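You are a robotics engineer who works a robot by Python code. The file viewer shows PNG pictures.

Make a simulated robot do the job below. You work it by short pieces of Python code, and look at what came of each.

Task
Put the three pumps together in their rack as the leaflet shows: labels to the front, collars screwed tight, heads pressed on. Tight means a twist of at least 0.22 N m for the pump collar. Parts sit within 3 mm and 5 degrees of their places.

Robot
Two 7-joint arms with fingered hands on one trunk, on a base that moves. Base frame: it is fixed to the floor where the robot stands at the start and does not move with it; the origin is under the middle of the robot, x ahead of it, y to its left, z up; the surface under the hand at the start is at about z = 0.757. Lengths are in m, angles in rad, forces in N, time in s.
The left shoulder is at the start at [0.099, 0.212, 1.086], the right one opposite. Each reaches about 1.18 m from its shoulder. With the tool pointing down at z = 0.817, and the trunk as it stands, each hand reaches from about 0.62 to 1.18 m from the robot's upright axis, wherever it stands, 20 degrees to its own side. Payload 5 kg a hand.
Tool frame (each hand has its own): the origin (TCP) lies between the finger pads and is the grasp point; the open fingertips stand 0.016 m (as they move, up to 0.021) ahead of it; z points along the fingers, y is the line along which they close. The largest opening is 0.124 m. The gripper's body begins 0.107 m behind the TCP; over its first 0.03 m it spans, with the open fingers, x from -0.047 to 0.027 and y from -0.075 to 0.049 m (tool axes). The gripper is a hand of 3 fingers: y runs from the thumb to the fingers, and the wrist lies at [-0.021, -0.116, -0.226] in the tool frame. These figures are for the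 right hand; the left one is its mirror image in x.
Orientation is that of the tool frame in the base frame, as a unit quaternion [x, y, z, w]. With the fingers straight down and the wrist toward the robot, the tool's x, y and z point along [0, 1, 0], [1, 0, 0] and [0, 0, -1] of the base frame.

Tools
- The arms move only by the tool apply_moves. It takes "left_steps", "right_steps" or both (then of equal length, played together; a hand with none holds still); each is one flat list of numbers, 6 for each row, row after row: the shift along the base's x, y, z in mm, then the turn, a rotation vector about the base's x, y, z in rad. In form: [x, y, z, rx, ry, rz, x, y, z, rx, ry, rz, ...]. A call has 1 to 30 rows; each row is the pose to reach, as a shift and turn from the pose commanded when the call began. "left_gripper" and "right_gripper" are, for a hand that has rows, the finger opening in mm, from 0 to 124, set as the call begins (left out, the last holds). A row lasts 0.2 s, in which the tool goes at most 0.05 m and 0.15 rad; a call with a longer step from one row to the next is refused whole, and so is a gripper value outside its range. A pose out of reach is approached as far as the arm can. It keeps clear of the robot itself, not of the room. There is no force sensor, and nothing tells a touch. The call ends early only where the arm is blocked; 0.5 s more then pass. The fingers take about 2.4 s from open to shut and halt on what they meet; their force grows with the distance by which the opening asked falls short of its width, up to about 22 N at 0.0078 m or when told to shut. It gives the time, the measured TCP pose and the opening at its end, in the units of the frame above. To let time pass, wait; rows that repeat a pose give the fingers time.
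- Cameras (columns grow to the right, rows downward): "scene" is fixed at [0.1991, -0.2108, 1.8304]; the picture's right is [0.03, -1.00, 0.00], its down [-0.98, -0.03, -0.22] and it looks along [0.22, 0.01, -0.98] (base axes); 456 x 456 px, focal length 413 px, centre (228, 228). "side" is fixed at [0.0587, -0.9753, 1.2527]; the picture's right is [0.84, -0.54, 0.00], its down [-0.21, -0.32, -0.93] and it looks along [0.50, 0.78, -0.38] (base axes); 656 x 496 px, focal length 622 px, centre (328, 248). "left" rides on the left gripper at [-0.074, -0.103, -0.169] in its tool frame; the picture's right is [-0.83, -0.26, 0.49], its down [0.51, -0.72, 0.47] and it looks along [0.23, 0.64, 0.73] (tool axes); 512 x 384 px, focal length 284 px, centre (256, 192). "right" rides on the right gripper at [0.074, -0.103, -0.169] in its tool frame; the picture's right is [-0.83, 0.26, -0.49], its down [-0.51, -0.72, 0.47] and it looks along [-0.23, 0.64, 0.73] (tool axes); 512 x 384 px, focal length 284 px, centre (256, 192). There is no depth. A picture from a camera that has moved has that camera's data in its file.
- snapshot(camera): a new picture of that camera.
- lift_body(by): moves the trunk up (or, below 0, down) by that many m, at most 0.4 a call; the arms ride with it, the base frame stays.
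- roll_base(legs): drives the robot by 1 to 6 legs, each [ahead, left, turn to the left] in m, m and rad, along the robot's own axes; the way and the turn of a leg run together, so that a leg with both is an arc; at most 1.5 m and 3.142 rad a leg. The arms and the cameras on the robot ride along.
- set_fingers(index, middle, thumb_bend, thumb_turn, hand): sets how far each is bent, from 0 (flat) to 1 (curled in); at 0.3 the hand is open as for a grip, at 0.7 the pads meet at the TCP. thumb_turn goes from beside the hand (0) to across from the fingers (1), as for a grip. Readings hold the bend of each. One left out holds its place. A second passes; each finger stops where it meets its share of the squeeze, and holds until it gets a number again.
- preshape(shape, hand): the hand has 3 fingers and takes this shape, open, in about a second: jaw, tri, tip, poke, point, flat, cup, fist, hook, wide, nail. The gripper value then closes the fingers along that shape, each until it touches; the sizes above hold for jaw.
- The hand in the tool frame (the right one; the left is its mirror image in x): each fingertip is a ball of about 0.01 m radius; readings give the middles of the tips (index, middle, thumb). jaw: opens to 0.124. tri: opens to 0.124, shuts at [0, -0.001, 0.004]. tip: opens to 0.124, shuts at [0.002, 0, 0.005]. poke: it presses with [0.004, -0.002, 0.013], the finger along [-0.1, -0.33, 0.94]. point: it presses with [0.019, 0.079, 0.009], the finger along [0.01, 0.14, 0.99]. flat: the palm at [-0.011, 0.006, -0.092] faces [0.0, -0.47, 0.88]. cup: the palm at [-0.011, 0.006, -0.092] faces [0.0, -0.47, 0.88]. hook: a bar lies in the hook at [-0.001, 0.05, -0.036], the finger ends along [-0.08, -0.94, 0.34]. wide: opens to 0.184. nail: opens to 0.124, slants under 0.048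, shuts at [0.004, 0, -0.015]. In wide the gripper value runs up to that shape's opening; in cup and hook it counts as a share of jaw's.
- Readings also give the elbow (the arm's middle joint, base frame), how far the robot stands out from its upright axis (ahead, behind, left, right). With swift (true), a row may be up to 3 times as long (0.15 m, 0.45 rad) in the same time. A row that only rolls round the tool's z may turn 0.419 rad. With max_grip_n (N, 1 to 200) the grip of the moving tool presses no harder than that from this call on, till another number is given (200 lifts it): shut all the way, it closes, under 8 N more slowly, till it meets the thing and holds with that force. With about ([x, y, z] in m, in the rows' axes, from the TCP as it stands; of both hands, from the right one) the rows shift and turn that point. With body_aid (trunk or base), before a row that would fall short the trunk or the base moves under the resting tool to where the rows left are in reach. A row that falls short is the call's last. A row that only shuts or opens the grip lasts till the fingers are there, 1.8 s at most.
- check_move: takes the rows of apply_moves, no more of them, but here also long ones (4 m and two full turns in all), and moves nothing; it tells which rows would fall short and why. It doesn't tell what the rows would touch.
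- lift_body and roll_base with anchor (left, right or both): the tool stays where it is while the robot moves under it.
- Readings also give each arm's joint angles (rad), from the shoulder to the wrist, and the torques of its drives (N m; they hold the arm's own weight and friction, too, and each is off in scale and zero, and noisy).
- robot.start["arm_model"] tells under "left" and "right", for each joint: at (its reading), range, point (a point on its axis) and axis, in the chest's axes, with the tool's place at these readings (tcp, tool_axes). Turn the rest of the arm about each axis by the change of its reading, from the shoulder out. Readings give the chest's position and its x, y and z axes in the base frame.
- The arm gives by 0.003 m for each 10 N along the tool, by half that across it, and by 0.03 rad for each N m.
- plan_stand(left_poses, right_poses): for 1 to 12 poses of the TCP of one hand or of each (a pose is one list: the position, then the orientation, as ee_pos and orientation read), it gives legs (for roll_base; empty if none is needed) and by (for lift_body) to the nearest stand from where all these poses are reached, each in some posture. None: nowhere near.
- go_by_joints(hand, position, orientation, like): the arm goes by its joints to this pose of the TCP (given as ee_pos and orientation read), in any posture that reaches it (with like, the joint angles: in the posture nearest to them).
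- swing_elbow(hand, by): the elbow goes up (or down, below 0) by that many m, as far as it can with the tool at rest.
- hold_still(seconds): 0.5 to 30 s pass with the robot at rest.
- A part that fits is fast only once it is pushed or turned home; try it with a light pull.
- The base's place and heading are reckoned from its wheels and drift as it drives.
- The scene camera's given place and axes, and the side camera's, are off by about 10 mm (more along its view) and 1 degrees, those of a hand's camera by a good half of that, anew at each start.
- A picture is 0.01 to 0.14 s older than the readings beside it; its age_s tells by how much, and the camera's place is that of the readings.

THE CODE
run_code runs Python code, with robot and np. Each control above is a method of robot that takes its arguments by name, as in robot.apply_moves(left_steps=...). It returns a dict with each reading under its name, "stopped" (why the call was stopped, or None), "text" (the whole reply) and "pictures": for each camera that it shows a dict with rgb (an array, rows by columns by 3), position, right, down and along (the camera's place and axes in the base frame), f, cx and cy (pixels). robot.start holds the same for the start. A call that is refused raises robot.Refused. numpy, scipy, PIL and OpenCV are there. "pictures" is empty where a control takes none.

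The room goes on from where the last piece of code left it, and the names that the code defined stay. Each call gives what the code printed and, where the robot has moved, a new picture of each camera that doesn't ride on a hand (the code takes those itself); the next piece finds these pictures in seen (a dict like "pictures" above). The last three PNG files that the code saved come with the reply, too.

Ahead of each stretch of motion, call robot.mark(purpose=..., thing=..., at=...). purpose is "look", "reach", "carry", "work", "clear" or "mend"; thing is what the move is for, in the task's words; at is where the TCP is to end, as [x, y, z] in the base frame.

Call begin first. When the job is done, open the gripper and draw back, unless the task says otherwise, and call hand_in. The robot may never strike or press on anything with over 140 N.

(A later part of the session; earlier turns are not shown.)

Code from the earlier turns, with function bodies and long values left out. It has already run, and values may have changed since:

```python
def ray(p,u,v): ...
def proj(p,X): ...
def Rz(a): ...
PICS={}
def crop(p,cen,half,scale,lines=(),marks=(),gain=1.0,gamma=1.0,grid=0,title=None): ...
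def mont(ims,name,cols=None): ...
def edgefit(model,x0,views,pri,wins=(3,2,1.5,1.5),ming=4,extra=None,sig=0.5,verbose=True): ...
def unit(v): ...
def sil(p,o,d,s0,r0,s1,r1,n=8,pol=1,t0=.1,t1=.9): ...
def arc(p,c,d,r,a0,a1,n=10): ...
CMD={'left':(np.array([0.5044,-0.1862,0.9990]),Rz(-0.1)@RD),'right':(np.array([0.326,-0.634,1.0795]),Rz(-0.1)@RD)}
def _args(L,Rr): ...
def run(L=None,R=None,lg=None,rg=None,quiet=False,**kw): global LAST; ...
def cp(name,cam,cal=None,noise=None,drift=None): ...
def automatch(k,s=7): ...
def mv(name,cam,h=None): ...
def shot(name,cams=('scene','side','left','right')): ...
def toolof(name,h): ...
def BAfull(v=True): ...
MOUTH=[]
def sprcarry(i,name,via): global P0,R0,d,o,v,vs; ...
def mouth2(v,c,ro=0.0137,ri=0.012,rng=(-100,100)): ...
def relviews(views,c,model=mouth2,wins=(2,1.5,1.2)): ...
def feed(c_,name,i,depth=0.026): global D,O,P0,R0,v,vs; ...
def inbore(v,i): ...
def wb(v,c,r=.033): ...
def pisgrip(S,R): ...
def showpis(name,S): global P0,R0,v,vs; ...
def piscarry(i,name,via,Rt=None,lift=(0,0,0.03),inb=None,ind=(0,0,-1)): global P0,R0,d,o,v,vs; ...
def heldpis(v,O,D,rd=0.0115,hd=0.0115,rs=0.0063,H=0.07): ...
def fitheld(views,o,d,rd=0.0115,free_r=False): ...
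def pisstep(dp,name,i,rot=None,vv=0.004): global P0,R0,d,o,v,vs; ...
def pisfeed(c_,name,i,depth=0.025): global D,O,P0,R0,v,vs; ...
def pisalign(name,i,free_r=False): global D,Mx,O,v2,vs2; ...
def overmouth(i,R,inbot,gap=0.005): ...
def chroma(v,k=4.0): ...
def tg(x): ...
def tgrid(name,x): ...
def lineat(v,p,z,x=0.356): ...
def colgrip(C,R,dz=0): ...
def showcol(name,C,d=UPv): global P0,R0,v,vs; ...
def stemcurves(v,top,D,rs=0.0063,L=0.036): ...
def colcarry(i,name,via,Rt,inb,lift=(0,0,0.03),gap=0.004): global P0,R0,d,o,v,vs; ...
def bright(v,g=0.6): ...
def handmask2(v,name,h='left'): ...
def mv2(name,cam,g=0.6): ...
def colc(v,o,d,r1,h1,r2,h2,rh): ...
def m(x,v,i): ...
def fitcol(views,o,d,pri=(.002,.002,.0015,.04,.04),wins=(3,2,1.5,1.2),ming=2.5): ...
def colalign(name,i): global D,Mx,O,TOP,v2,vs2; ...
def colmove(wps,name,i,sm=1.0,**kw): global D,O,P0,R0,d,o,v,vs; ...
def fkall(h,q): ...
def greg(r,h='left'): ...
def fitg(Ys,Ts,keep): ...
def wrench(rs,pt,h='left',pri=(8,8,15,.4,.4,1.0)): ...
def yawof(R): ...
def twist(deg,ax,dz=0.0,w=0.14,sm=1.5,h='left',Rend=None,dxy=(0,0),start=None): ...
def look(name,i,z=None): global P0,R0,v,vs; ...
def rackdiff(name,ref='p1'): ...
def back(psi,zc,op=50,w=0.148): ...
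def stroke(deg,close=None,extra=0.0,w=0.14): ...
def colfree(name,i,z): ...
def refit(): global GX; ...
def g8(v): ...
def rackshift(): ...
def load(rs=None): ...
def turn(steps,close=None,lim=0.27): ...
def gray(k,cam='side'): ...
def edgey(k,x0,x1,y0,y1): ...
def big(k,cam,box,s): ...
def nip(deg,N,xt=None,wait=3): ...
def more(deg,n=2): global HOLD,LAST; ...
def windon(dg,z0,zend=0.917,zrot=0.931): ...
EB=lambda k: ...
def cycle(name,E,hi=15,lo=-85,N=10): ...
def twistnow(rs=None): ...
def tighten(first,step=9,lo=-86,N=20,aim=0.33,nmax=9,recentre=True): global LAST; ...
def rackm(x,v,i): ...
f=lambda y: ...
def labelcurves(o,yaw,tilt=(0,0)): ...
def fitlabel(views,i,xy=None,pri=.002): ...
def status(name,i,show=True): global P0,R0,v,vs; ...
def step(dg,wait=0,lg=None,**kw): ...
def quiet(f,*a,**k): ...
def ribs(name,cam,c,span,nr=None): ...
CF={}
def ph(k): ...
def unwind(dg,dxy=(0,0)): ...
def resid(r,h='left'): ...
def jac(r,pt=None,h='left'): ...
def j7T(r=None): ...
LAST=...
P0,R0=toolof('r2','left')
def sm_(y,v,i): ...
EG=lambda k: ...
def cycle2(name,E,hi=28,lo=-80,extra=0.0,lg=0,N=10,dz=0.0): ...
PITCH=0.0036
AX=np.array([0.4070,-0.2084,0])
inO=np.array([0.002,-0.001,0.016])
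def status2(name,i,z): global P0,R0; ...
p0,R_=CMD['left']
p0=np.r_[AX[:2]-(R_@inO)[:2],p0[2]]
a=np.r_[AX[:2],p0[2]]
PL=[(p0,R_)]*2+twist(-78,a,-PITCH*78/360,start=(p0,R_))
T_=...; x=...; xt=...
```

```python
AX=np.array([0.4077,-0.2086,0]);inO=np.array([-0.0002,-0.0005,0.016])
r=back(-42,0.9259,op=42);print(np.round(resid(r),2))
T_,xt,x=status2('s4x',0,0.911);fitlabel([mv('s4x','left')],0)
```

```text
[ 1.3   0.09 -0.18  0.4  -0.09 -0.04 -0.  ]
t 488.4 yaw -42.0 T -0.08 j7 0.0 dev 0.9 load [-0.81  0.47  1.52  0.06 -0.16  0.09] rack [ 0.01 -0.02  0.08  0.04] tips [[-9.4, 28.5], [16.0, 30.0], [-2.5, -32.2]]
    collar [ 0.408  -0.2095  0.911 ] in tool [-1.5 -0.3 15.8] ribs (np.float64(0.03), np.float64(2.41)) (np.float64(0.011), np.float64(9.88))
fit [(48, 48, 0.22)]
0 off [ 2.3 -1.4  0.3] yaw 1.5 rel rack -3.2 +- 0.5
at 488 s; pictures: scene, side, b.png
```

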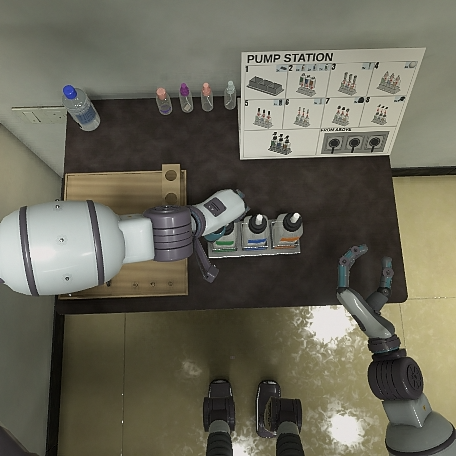

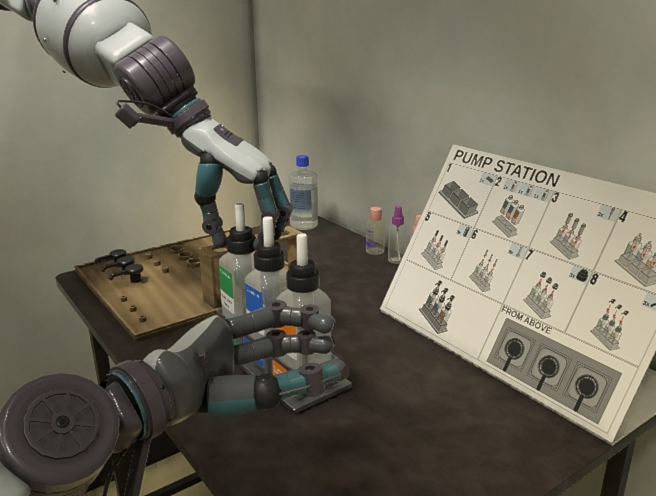

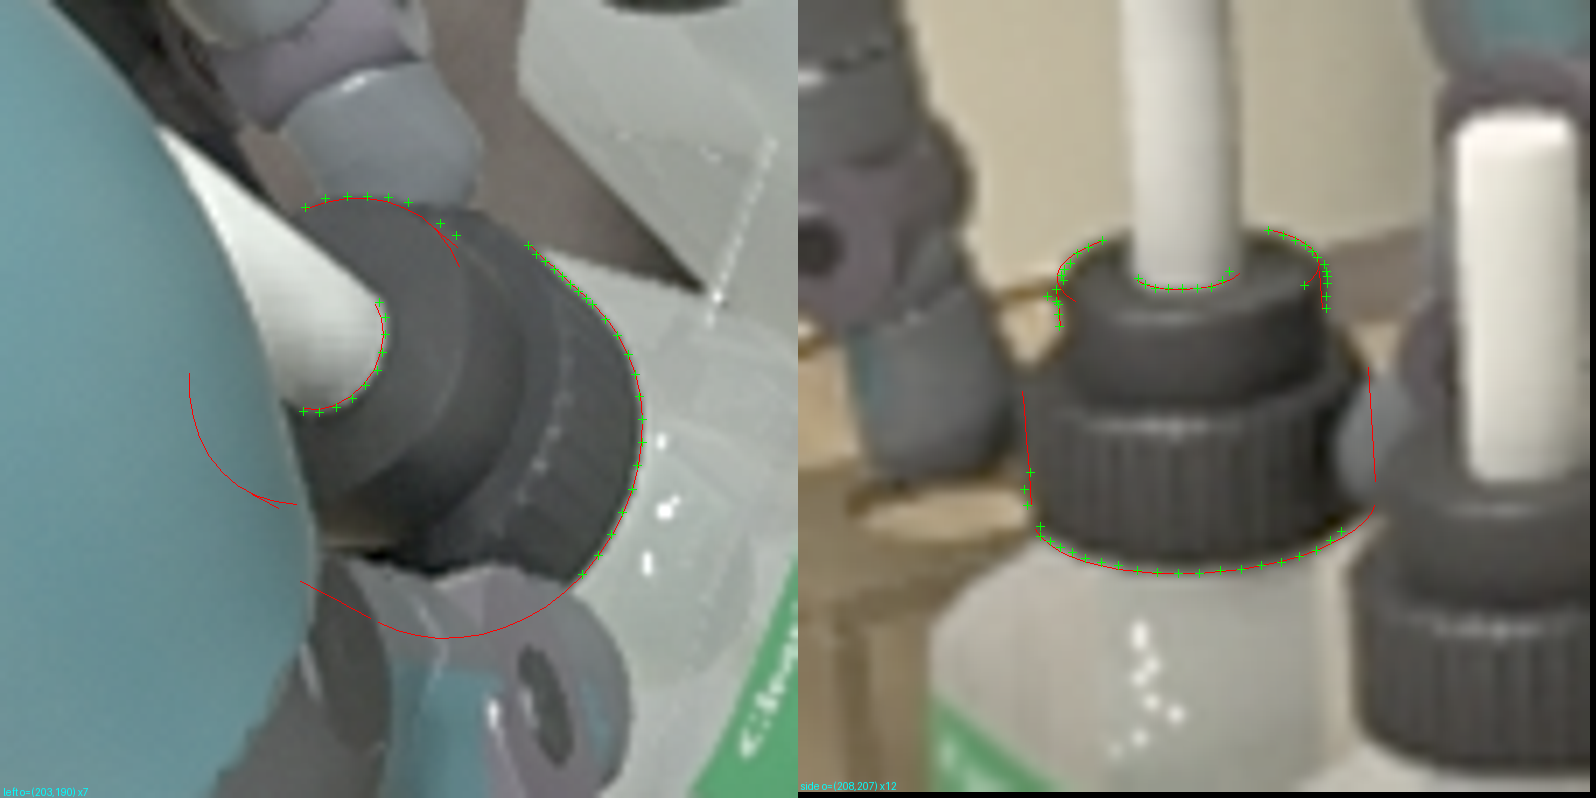

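```python
AX=np.array([0.4074,-0.2097,0])
p0,R_=CMD['left'];p0=np.r_[AX[:2]-(R_@inO)[:2],p0[2]];a=np.r_[AX[:2],p0[2]]
PL=[(p0,R_)]*3+twist(-11,a,-PITCH*11/360,w=0.12,sm=0.6,start=(p0,R_))
robot.mark(purpose='work',thing='collar',at=[float(x) for x in PL[-1][0]])
r=run(L=PL,lg=22,max_grip_n=22,quiet=True)
T_,xt,x=status2('s5x',0,0.911)
for k in range(3):
    if T_>0.36 or not(-0.0045<xt[0]<0.002):break
    r=step(7);T_,xt,x=status2('s6x%d'%k,0,0.911)
```

```text
t 489.9 yaw -53.0 T 0.21 j7 0.03 dev 7.8 load [-0.42 -0.42  3.07 -0.13  0.14 -0.25] rack [ 0.01 -0.02  0.03  0.01] tips [[-9.0, 26.8], [15.1, 23.5], [-3.3, -27.8]]
    collar [ 0.4089 -0.2099  0.9111] in tool [-1.2  0.8 15.3] ribs (np.float64(0.033), np.float64(9.56)) (np.float64(0.01), np.float64(7.4))
t 490.7 yaw -60.0 T 0.41 j7 0.24 dev 12.9 load [ 0.96 -2.62  2.56  0.48  0.48 -0.49] rack [ 0.01 -0.02  0.01  0.  ] tips [[-9.0, 26.8], [14.8, 23.8], [-3.3, -26.6]]
    collar [ 0.4077 -0.2102  0.9111] in tool [-2.1  0.6 15.1] ribs (np.float64(0.039), np.float64(6.48)) (np.float64(0.014), np.float64(3.61))
at 491 s; pictures: scene, side, b.png
```

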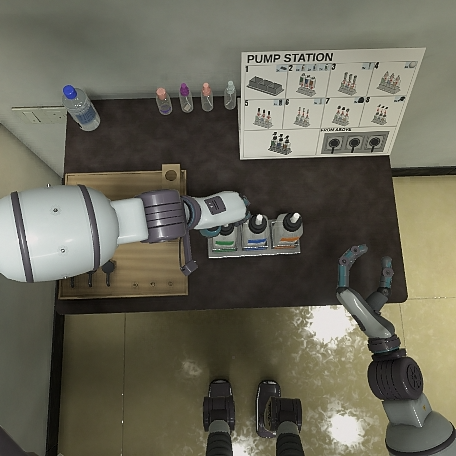

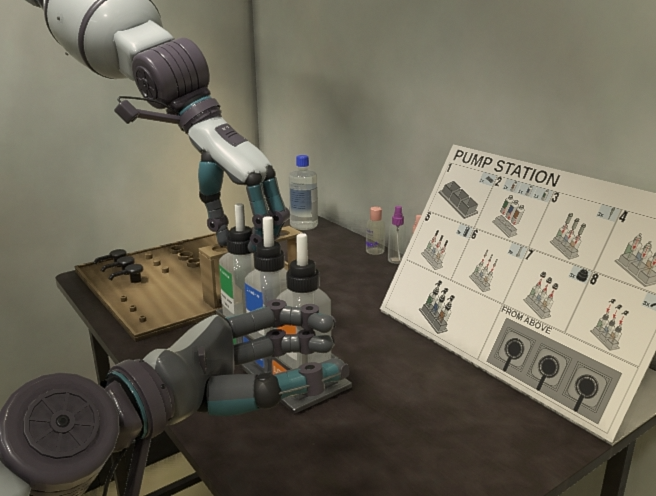

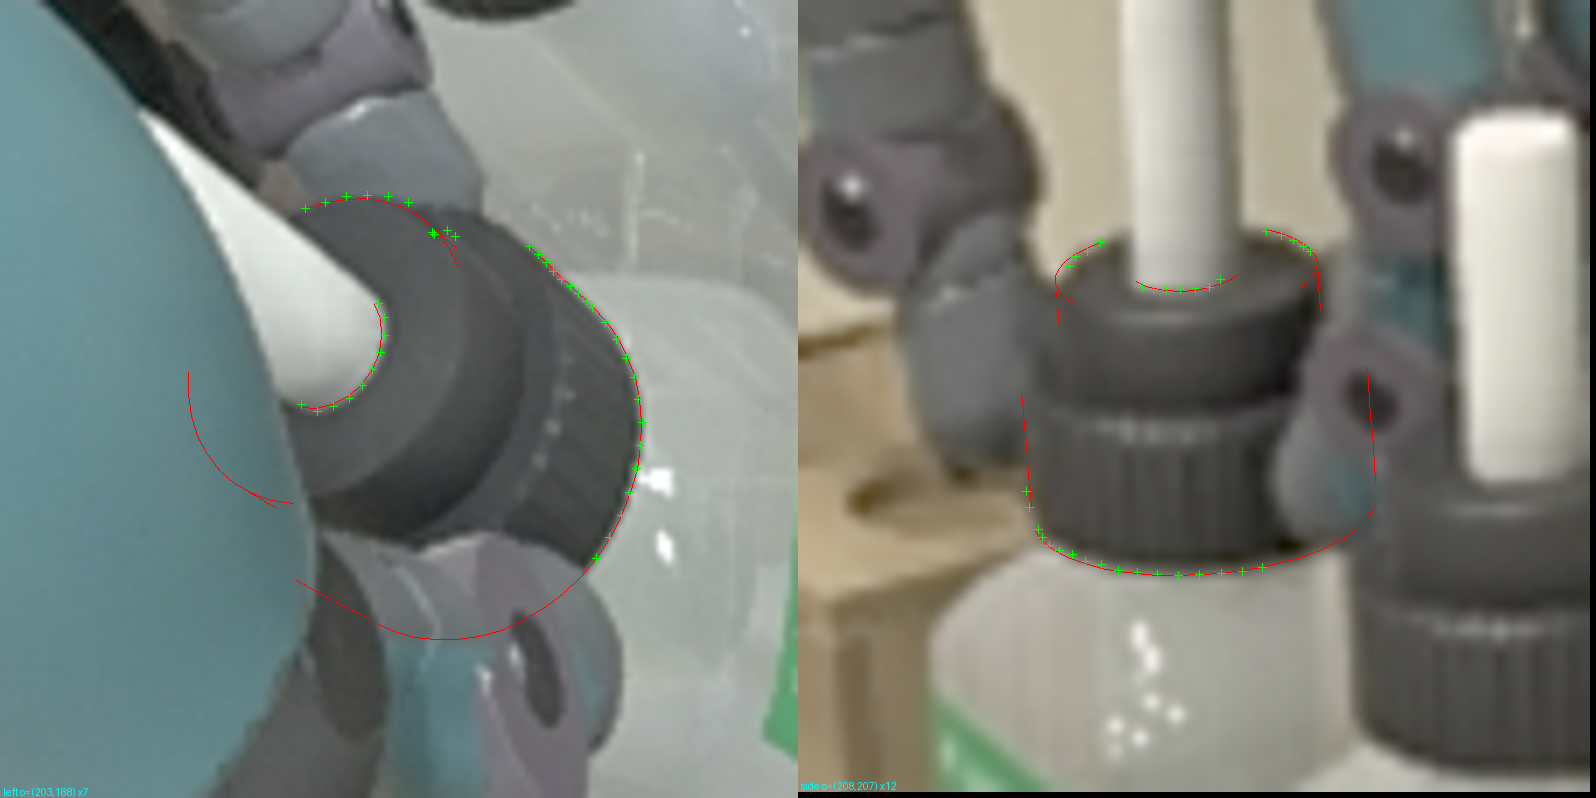

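```python
r=step(5);HOLD=[LAST];T_,xt,x=status2('s7x',0,0.911)
for k in range(2):
    LAST=robot.hold_still(seconds=0.5);HOLD.append(LAST);print('j7',round(j7T(),2),np.round(resid(LAST),2),np.round(load()[0],2),np.round(twistnow()[2]*1000,1))
print(twistnow(HOLD));fitlabel([mv('s7x','left')],0)
```

```text
t 491.6 yaw -65.0 T 0.39 j7 0.24 dev 11.4 load [-0.11 -1.65  2.51  0.03  0.21 -0.49] rack [ 0.02 -0.02  0.03  0.01] tips [[-7.7, 27.6], [14.8, 23.8], [-2.7, -26.6]]
    collar [ 0.4076 -0.2102  0.9113] in tool [-2.6  0.6 15.3] ribs (np.float64(0.036), np.float64(3.12)) (np.float64(0.017), np.float64(1.11))
j7 0.33 [ 0.78 -0.96  1.49  1.65  0.01  0.63 -0.26] [-1.26 -1.25  2.62  0.02 -0.09 -0.41] 11.4
j7 0.37 [ 1.06 -0.44  1.2   1.61  0.01  0.63 -0.29] [-1.58 -0.03  3.06 -0.2  -0.13 -0.47] 11.4
(np.float64(0.3745573817531717), array([-0.9616, -0.9415,  2.7387, -0.059 ,  0.0077, -0.4685]), np.float64(0.011418742547755148))
fit [(48, 48, 0.19)]
0 off [ 2.1 -1.8  0.3] yaw 0.2 rel rack -4.5 +- 0.41
at 493 s; pictures: scene, side, b.png
```

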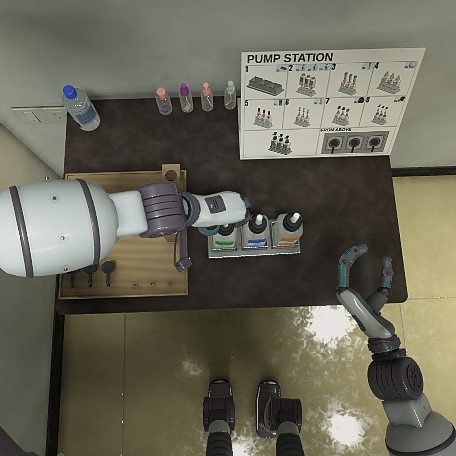

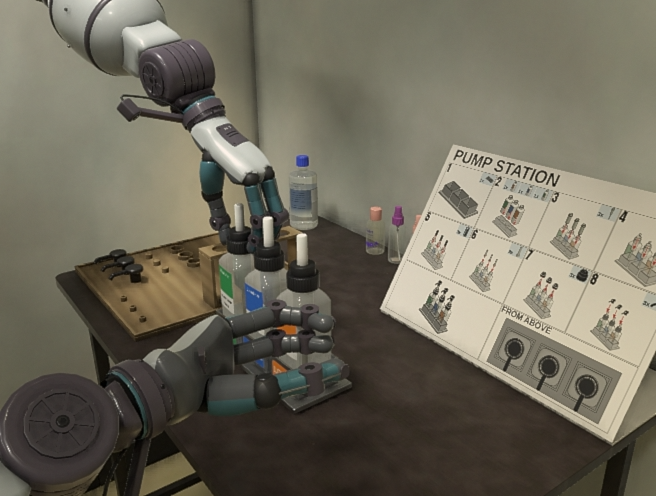

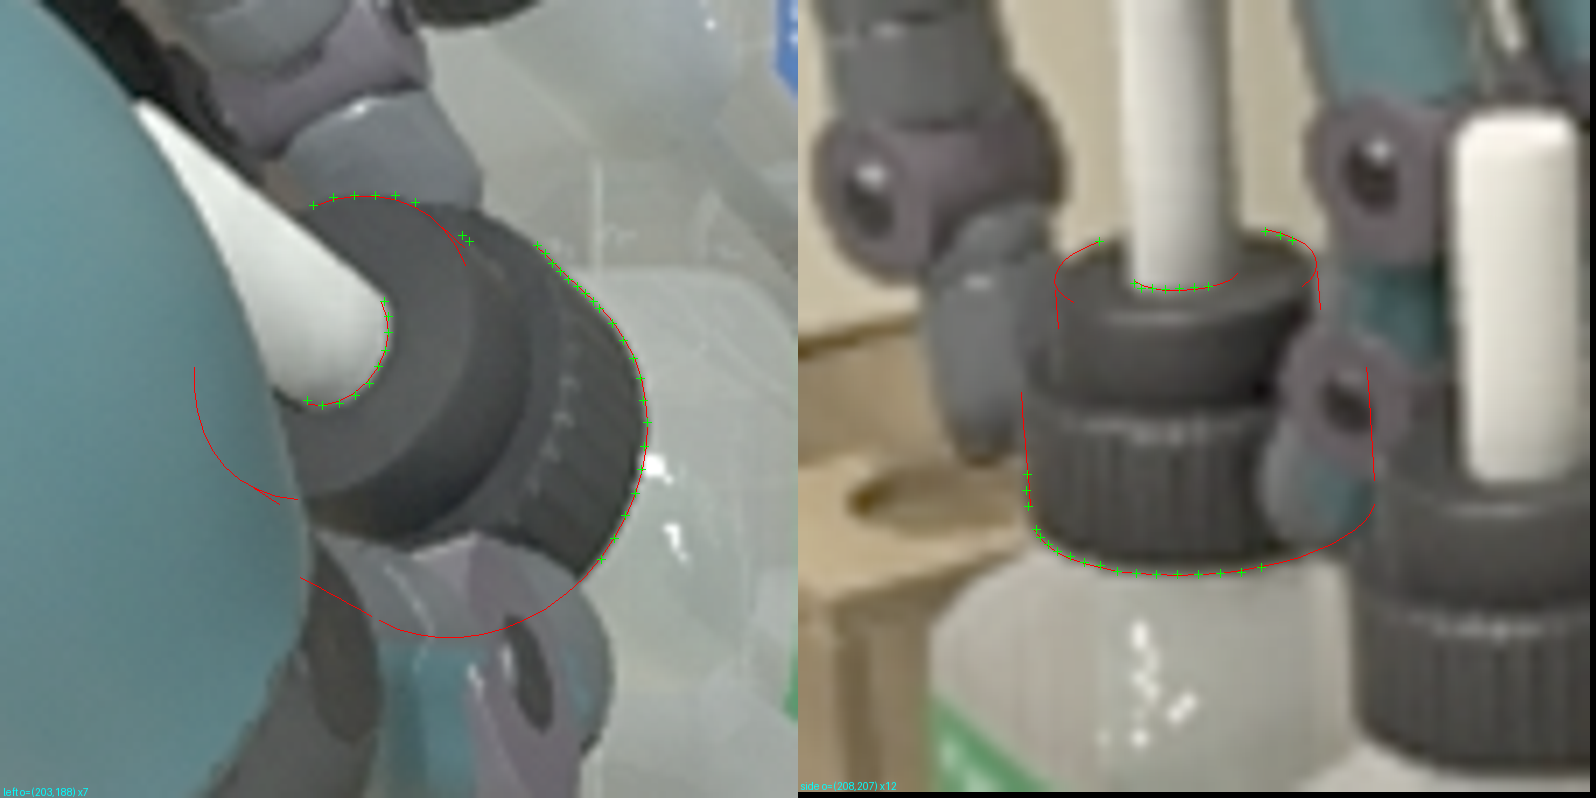

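```python
p0,R_=CMD['left'];a=np.r_[AX[:2],p0[2]]
PL=twist(10.5,a,0,w=0.07,sm=0.6,dxy=(-0.0008,0.0008))
robot.mark(purpose='work',thing='bottle',at=[float(x) for x in PL[-1][0]])
r=run(L=PL,lg=29.5,max_grip_n=10,quiet=True)
T_,xt,x=status2('s8x',0,0.911);fitlabel([mv('s8x','left')],0);fitlabel([mv('s8x','left')],1)
```

```text
t 493.9 yaw -54.5 T 0.06 j7 0.04 dev 2.4 load [-0.25 -0.06  2.55  0.17  0.18 -0.13] rack [ 0.01 -0.02  0.02  0.01] tips [[-9.9, 27.0], [15.4, 24.9], [4.2, -28.0]]
    collar [ 0.4076 -0.2095  0.911 ] in tool [-1.1  0.3 15.5] ribs (np.float64(0.039), np.float64(2.98)) (np.float64(0.014), np.float64(0.61))
fit [(46, 48, 0.17)]
0 off [ 2.5 -1.2 -0.3] yaw 0.5 rel rack -4.2 +- 0.44
fit [(47, 48, 0.16)]
1 off [2.  0.3 0.2] yaw 6.1 rel rack 1.4 +- 0.33
at 494 s; pictures: scene, side, b.png
```

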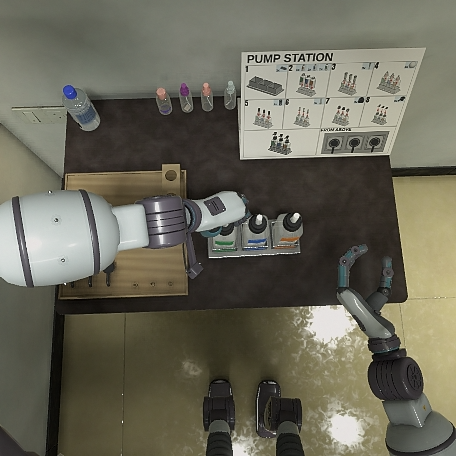

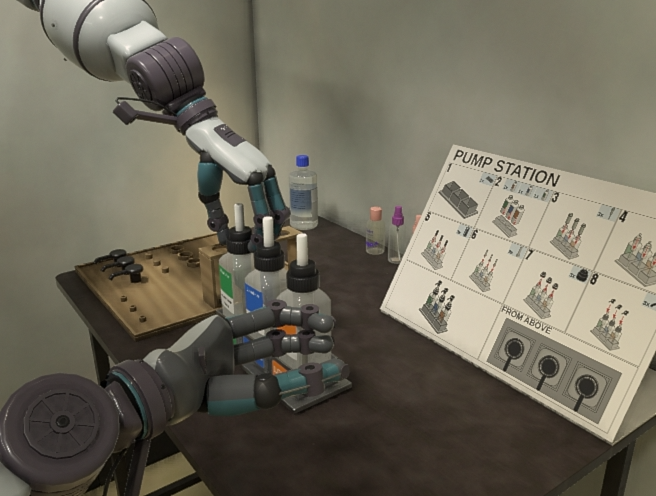

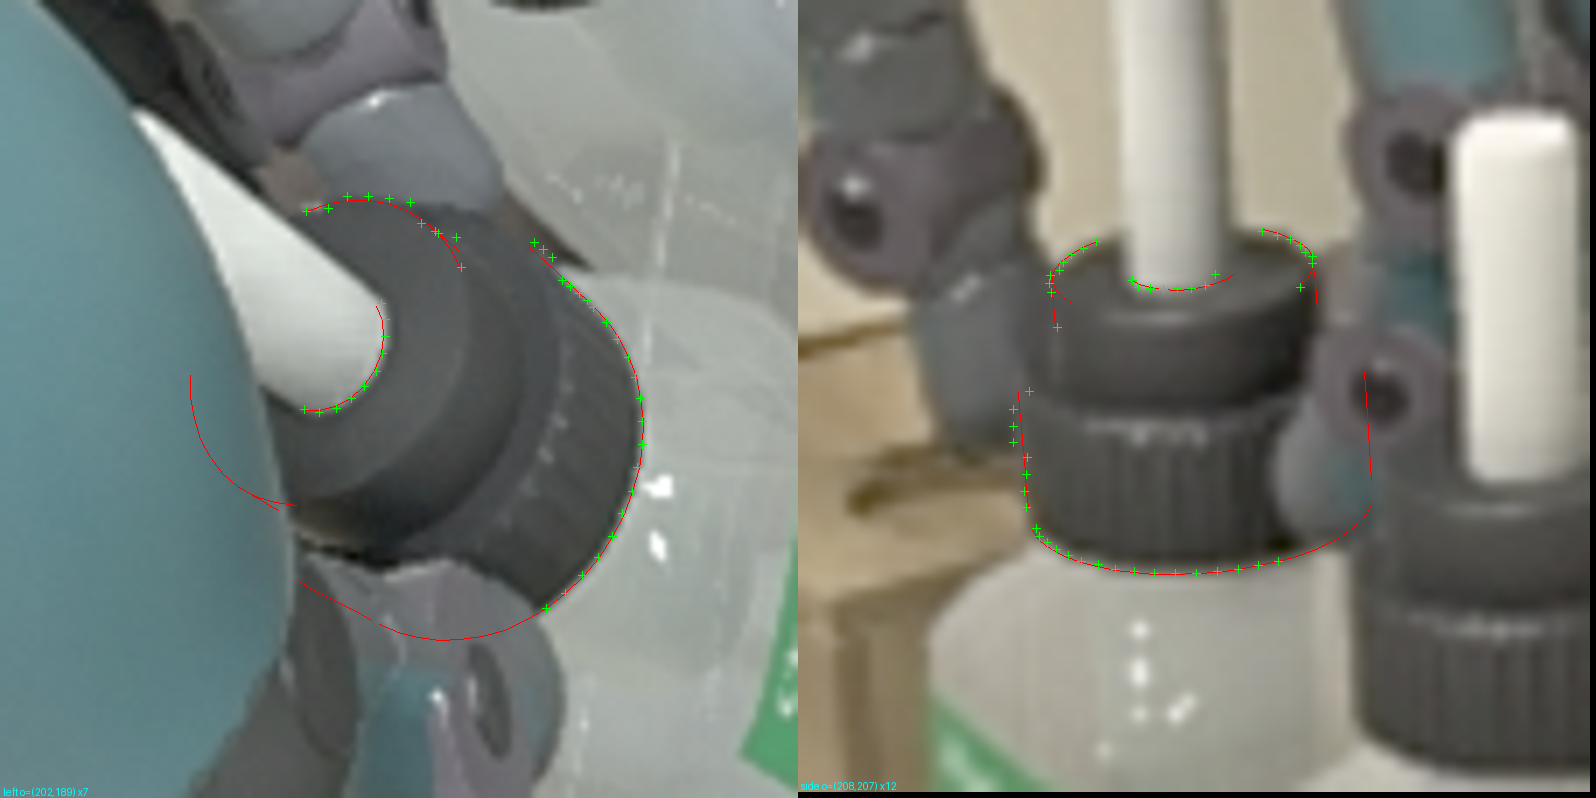

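```python
r=unwind(5);T_,xt,x=status2('s9x',0,0.911);fitlabel([mv('s9x','left')],0)
```

```text
t 494.9 yaw -49.5 T -0.2 j7 -0.02 dev -2.7 load [-1.   -1.13  0.84  0.36 -0.21  0.2 ] rack [ 0.01 -0.02  0.03  0.02] tips [[-8.8, 26.7], [15.4, 24.9], [2.6, -27.9]]
    collar [ 0.4074 -0.2098  0.911 ] in tool [-1.5  0.4 15.8] ribs (np.float64(0.034), np.float64(9.43)) (np.float64(0.01), np.float64(7.7))
fit [(48, 48, 0.23)]
0 off [ 2.  -1.4 -0.2] yaw 6.9 rel rack 2.3 +- 0.43
at 495 s; pictures: scene, side, b.png
```

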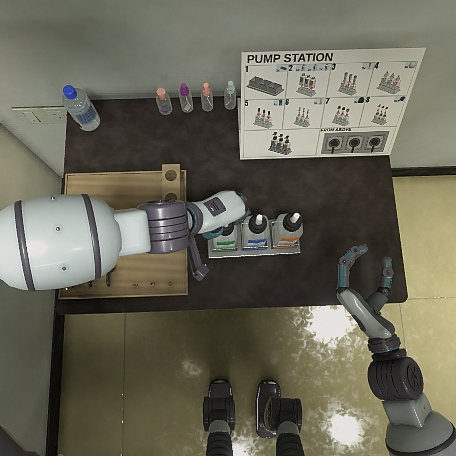

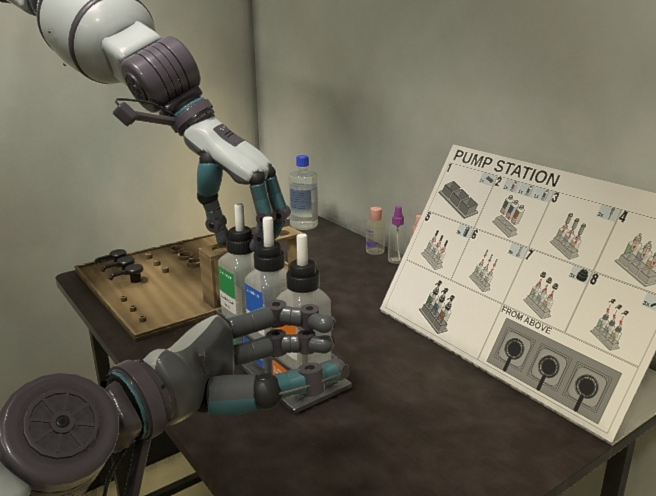

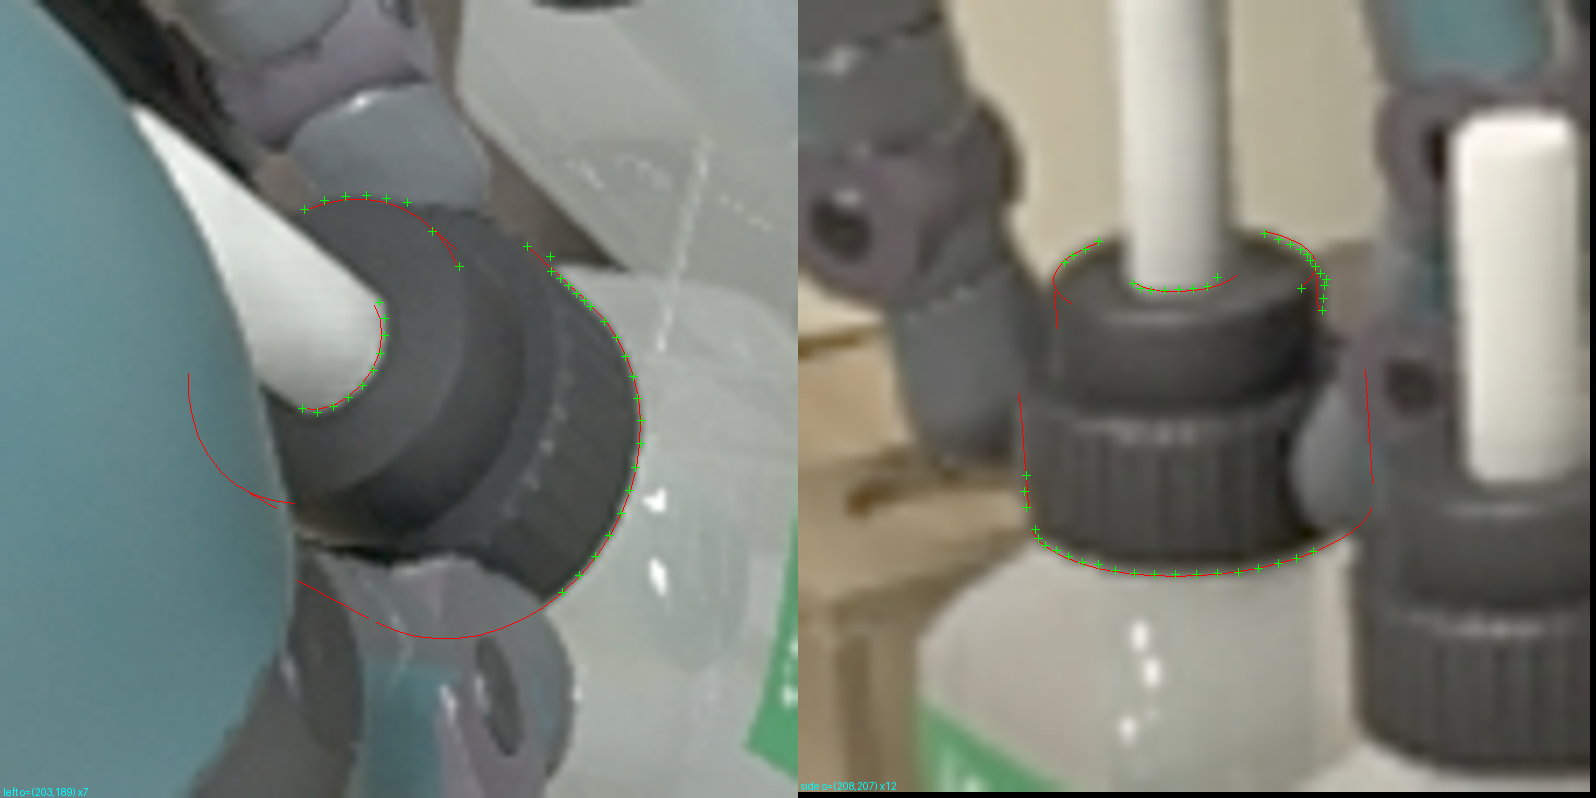

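```python
HC=np.array([0.315,0.131,0.782])
ims=[]
for k,cam,hf,s_ in(('s9x','side',(36,30),11),('q3','scene',(36,30),11),('j1','left',(99,82),4),('i1','left',(99,82),4)):
    try:ims.append(crop(cp(k,cam),HC,hf,s_,gamma=.55,grid=10))
    except Exception as e:print(k,e)
mont(ims,'a.png',2)
out=[]
for k in PICS:
    for cam in('left','right'):
        try:w=cp(k,cam)
        except Exception:continue
        d_=HC-w['position'];uv=proj(w,HC)
        if d_@w['along']>0.05 and 20<uv[0]<490 and 20<uv[1]<364 and np.linalg.norm(d_)<0.4:out.append((k,cam,np.round(uv),round(np.linalg.norm(d_),2)))
print(out)
```

```text
a.png [((87, 236, 11), (0, 0)), ((55, 241, 11), (792, 0)), ((323, 256, 4), (0, 660)), ((-30, 280, 4), (792, 660))]
Traceback (most recent call last):
  File "code231", line 13, in <module>
    if d_@w['along']>0.05 and 20<uv[0]<490 and 20<uv[1]<364 and np.linalg.norm(d_)<0.4:out.append((k,cam,np.round(uv),round(np.linalg.norm(d_),2)))
          ~^^^^^^^^^
KeyError: 'along'
at 495 s; pictures: a.png
```

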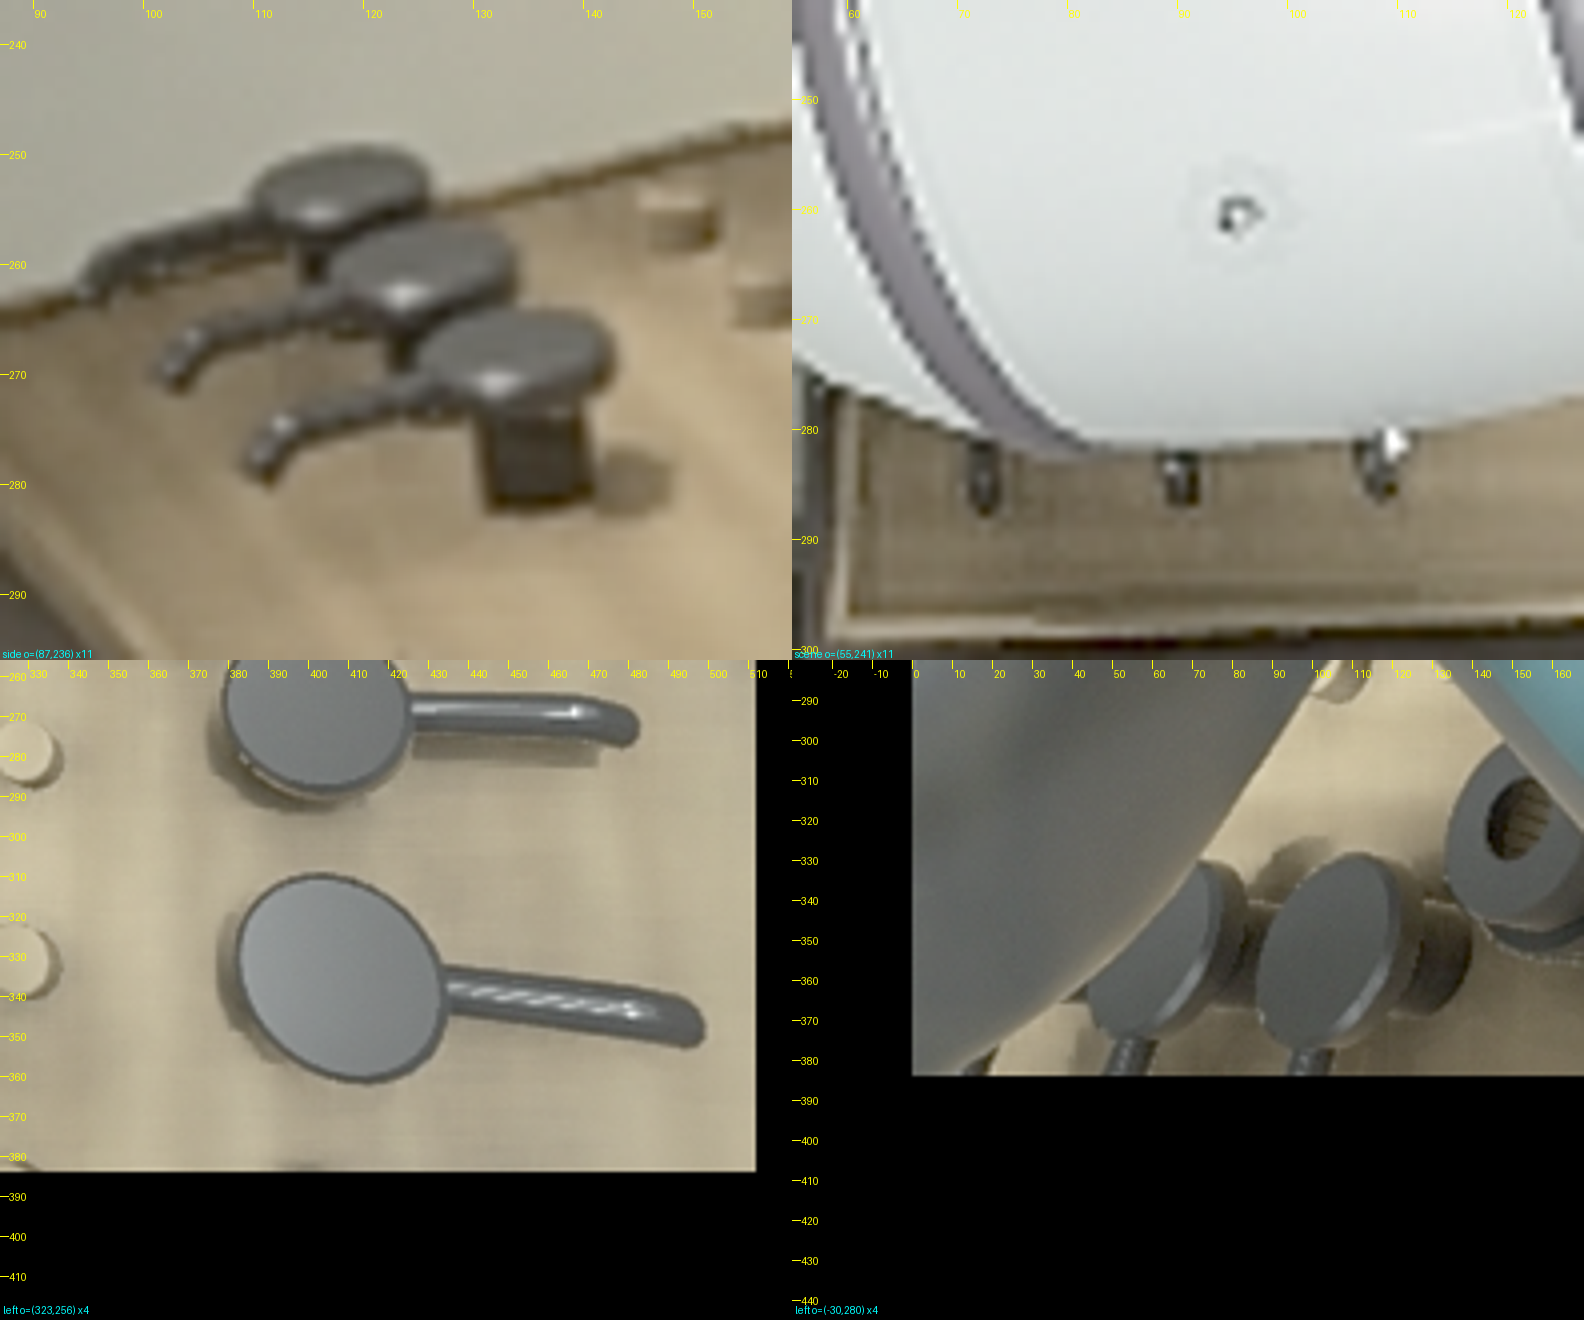

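```python
print(cp('j1','left').keys())
out=[]
for k in PICS:
    for cam in('left','right'):
        try:w=cp(k,cam)
        except Exception:continue
        d_=HC-w['position'];uv=proj(w,HC)
        if d_@ray(w,256,192)>0.05 and 20<uv[0]<490 and 20<uv[1]<364 and np.linalg.norm(d_)<0.42:out.append((k,cam,np.round(uv).tolist(),round(float(np.linalg.norm(d_)),2)))
print(out)
mont([crop(cp(k,cam),HC,(80,80),2,gamma=.6,title=k) for k,cam,_,_ in out][:24],'a.png',6)
```

```text
dict_keys(['rgb', 'position', 'R', 'f', 'cx', 'cy', 'cam', 'name'])
[('i1', 'left', [69.0, 362.0], 0.3), ('i4', 'left', [24.0, 358.0], 0.28), ('j1', 'left', [422.0, 338.0], 0.24), ('j2', 'left', [416.0, 332.0], 0.2), ('r1', 'left', [169.0, 341.0], 0.24), ('r2', 'left', [168.0, 342.0], 0.24)]
a.png [((-11, 282, 2), (0, 0)), ((-56, 278, 2), (320, 0)), ((342, 258, 2), (640, 0)), ((336, 252, 2), (960, 0)), ((89, 261, 2), (1280, 0)), ((88, 262, 2), (1600, 0))]
at 495 s; pictures: a.png
```

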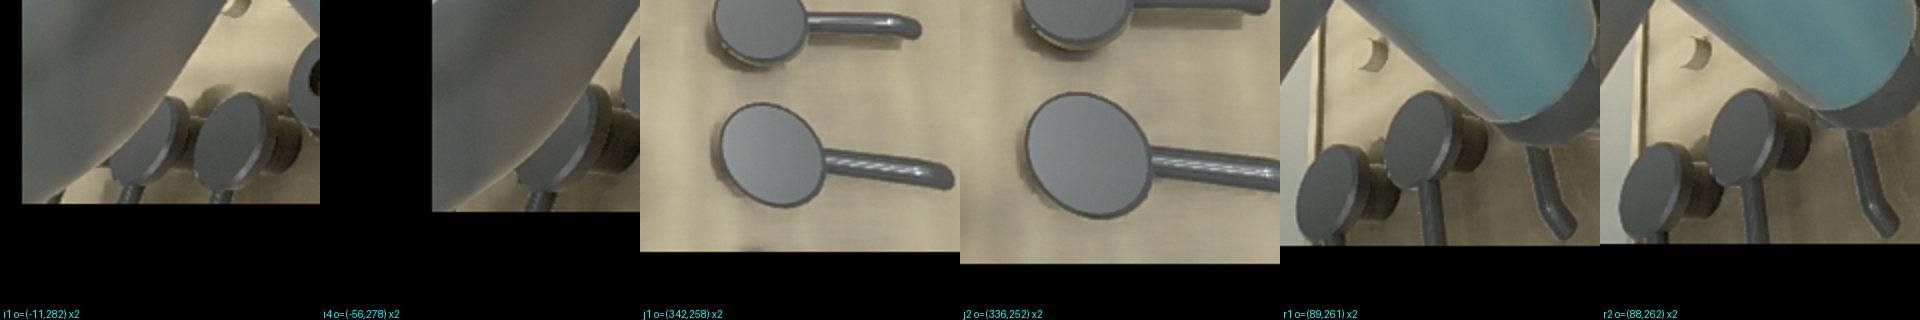

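```python
mont([crop(cp('r1','left'),HC+[0,0.01,0],(80,50),10,gamma=.5,grid=10)],'a.png')
mont([crop(cp('i1','left'),HC+[0.01,-0.03,0],(50,35),10,gamma=.5,grid=10),crop(cp('q24','scene'),HC,(32,22),15,gamma=.6,grid=10)],'b.png')
```

```text
a.png [((78, 297, 10), (0, 0))]
b.png [((51, 316, 10), (0, 0)), ((59, 249, 15), (1000, 0))]
at 495 s; pictures: a.png, b.png
```

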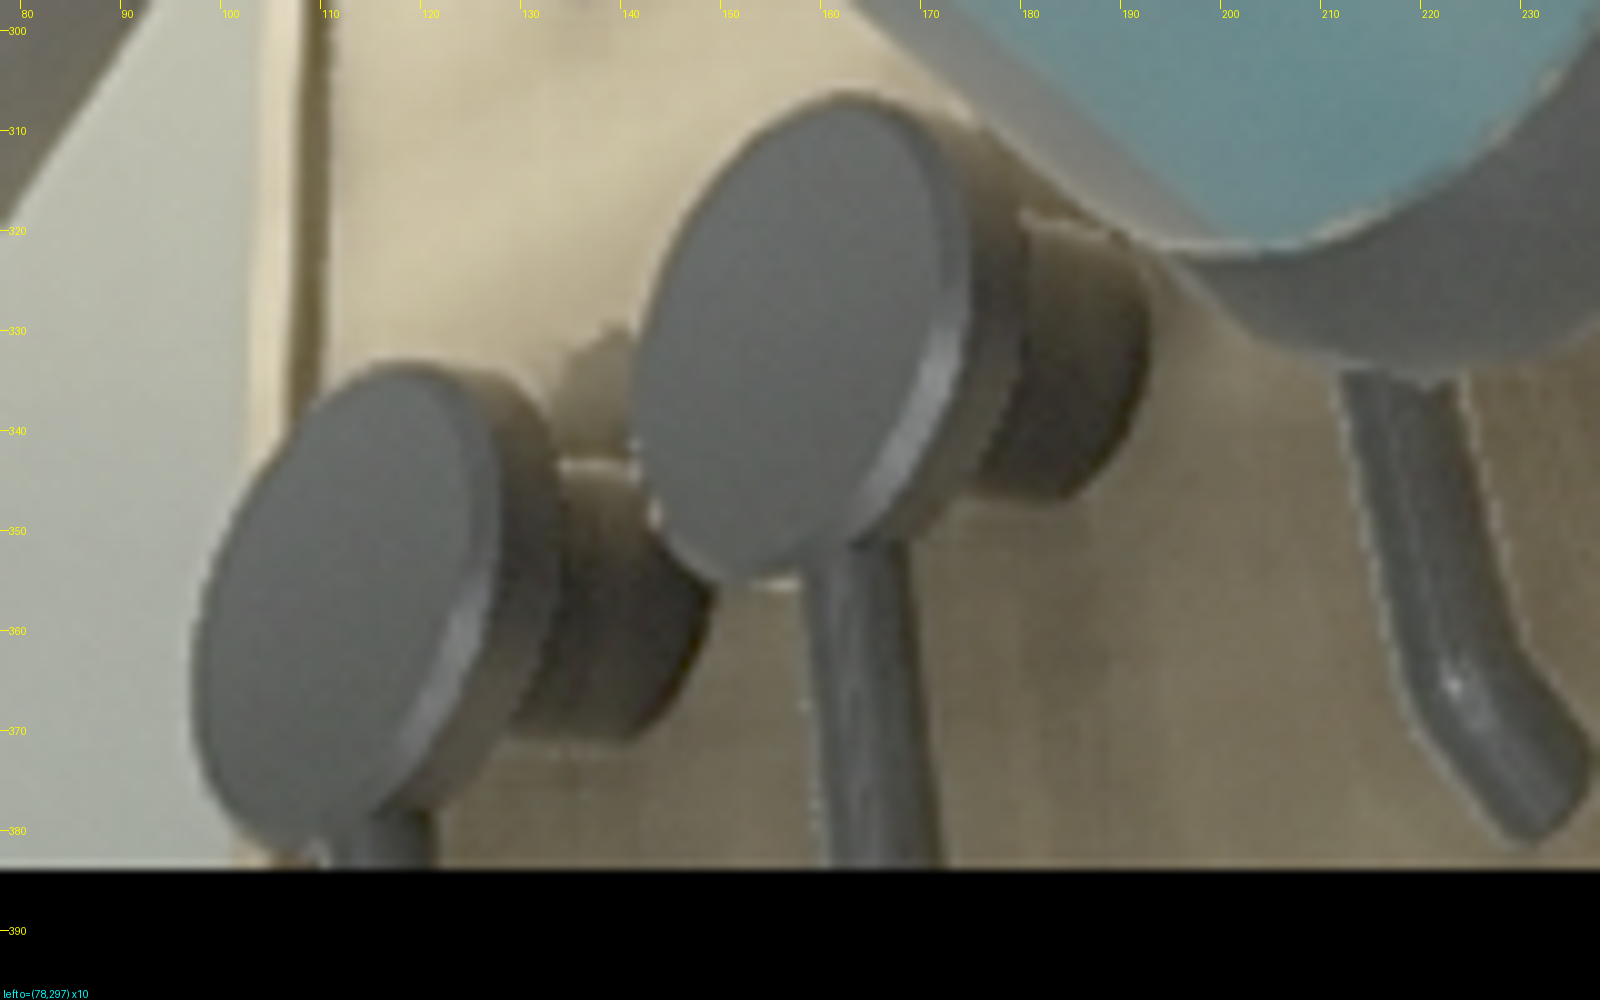

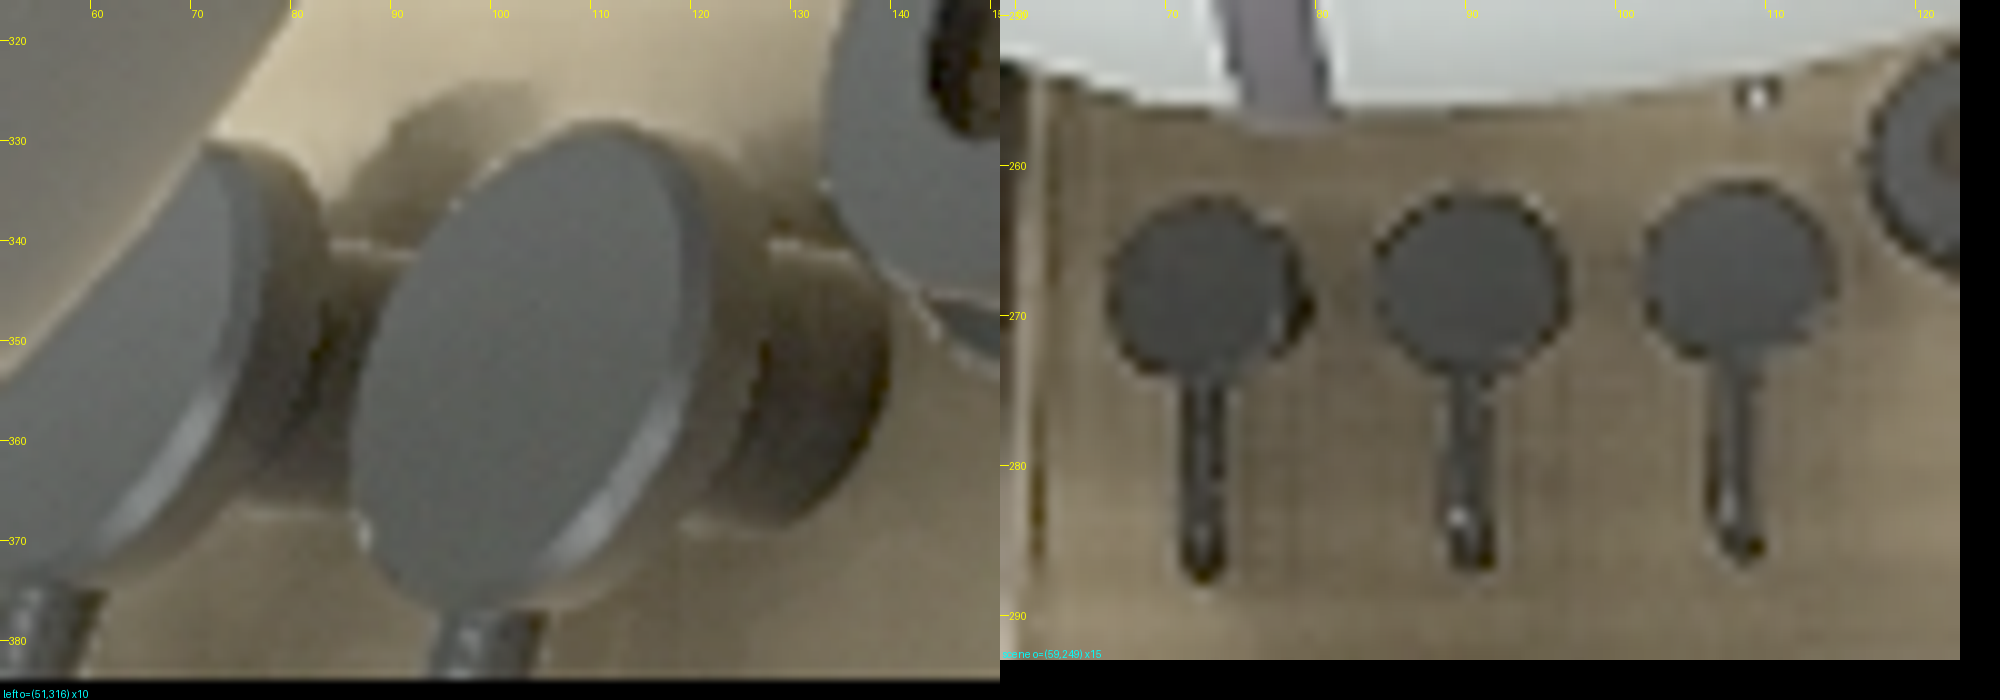

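```python
HD=np.array([0.0098,0.018,0.016,0.0255,0.0148,0.027,0.0036,0.022,0.045,0.0085,0.0065]) # rs,hs,rd,hd,rt,ht,rn,zn,L1,dx,dz
def headcurves(v,o,R,HD,parts='dsn'):
    rs,hs,rd,hd,rt,ht,rn,zn,L1,dx,dz=HD;d=R[:,2];f=-R[:,0];out=[]
    el=np.degrees(np.arcsin(unit(v['position']-o-d*ht)@d))
    if 'd' in parts:
        if el>62:out+=[(arc(v,o+d*hd,d,rd,95,265,20),0),(arc(v,o+d*(hd+hs)/2,d,rd,-80,80,18),0)]
        else:
            out+=[(arc(v,o+d*(ht if el<42 else hd),d,rt if el<42 else rd,115,245,16),0)]+[(c,0) for c,_ in sil(v,o,d,hs,rd,hd,rd,3,t0=.2,t1=.8)]
            if v['cam']=='left':out+=[(arc(v,o+d*hs,d,rd,-70,70,14),0),(arc(v,o+d*hd,d,rd,-60,60,12),0),(arc(v,o+d*ht,d,rt,-60,60,12),0)]
    if 's' in parts and el<62:
        out+=[(c,0) for c,_ in sil(v,o,d,0,rs,hs*0.55,rs,5,t0=.15,t1=.95)]+[(arc(v,o,d,rs,-70,70,10),0)]
    if 'n' in parts:
        a=o+d*zn;out+=[(c,0) for c,_ in sil(v,a,f,rd+0.004,rn,L1-0.002,rn,10,t0=0,t1=1)]
        b=a+f*L1;t=f*dx-d*dz;out+=[(c,0) for c,_ in sil(v,b,unit(t),0.003,rn,np.linalg.norm(t),rn,3,t0=.1,t1=.8)]
    return out
H0=np.array([[0.322,0.1765,3],[0.324,0.131,3],[0.326,0.087,3]])
VH=[(cp('s9x','side'),{0:'n',1:'n',2:'dsn'}),(cp('q24','scene'),{0:'dn',1:'dn',2:'dn'}),(mv('j1','left'),{1:'dn',2:'dn'}),(mv('j2','left'),{1:'dn',2:'d'}),(mv('i1','left'),{2:'ds'}),(mv('r1','left'),{0:'ds',1:'dsn',2:'n'}),(cp('s9x','side'),{0:'d',1:'d'})]
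def hm(x,v,j):
    out=[]
    for i,parts in VH[j][1].items():
        cs=headcurves(v,np.r_[x[3*i:3*i+2],0.7655],Rz(x[3*i+2]),x[9:],parts)
        out+=cs[:1] if j==6 else cs
    return out
x,s,T=edgefit(hm,np.r_[H0.ravel(),HD],[w for w,_ in VH],[.002,.002,3]*3+[.001,.002,.001,.002,.001,.002,.0005,.002,.003,.002,.002],wins=(4,3,2,1.5,1.2),ming=4)
print(x[:9].reshape(3,3),np.round(x[9:]*1000,1),np.round(s[9:]*1000,2),np.round(s[:9],4));HX=x[:9].reshape(3,3).copy();HDf=x[9:].copy()
mont([crop(VH[j][0],c_,hf,s_,[c for c,_ in hm(x,VH[j][0],j)],marks=list(T[j]),gamma=.55) for j,c_,hf,s_ in((0,HC,(36,27),11),(2,HC+[0,-.02,0],(80,60),5),(4,HC+[0.01,-.04,0],(40,30),10),(5,HC+[0,.01,0],(80,60),5))],'a.png',2)
```

```text
fit [(104, 120, 0.22), (187, 192, 0.2), (116, 128, 0.32), (91, 102, 0.32), (63, 80, 0.32), (125, 212, 0.28), (32, 32, 0.34)]
[[0.3198 0.176  3.458 ]
 [0.3226 0.1313 2.9322]
 [0.3248 0.0869 4.0495]] [10.  20.2 15.9 26.3 16.2 26.5  3.7 22.3 40.1  7.2  7.7] [0.1  0.26 0.03 0.1  0.09 0.11 0.03 0.1  0.81 1.69 1.28] [0.0001 0.0001 0.4767 0.0001 0.0001 0.1094 0.0001 0.0001 0.1489]
a.png [((87, 239, 11), (0, 0)), ((340, 247, 5), (800, 0)), ((71, 322, 10), (0, 600)), ((78, 287, 5), (800, 600))]
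at 495 s; pictures: a.png
```

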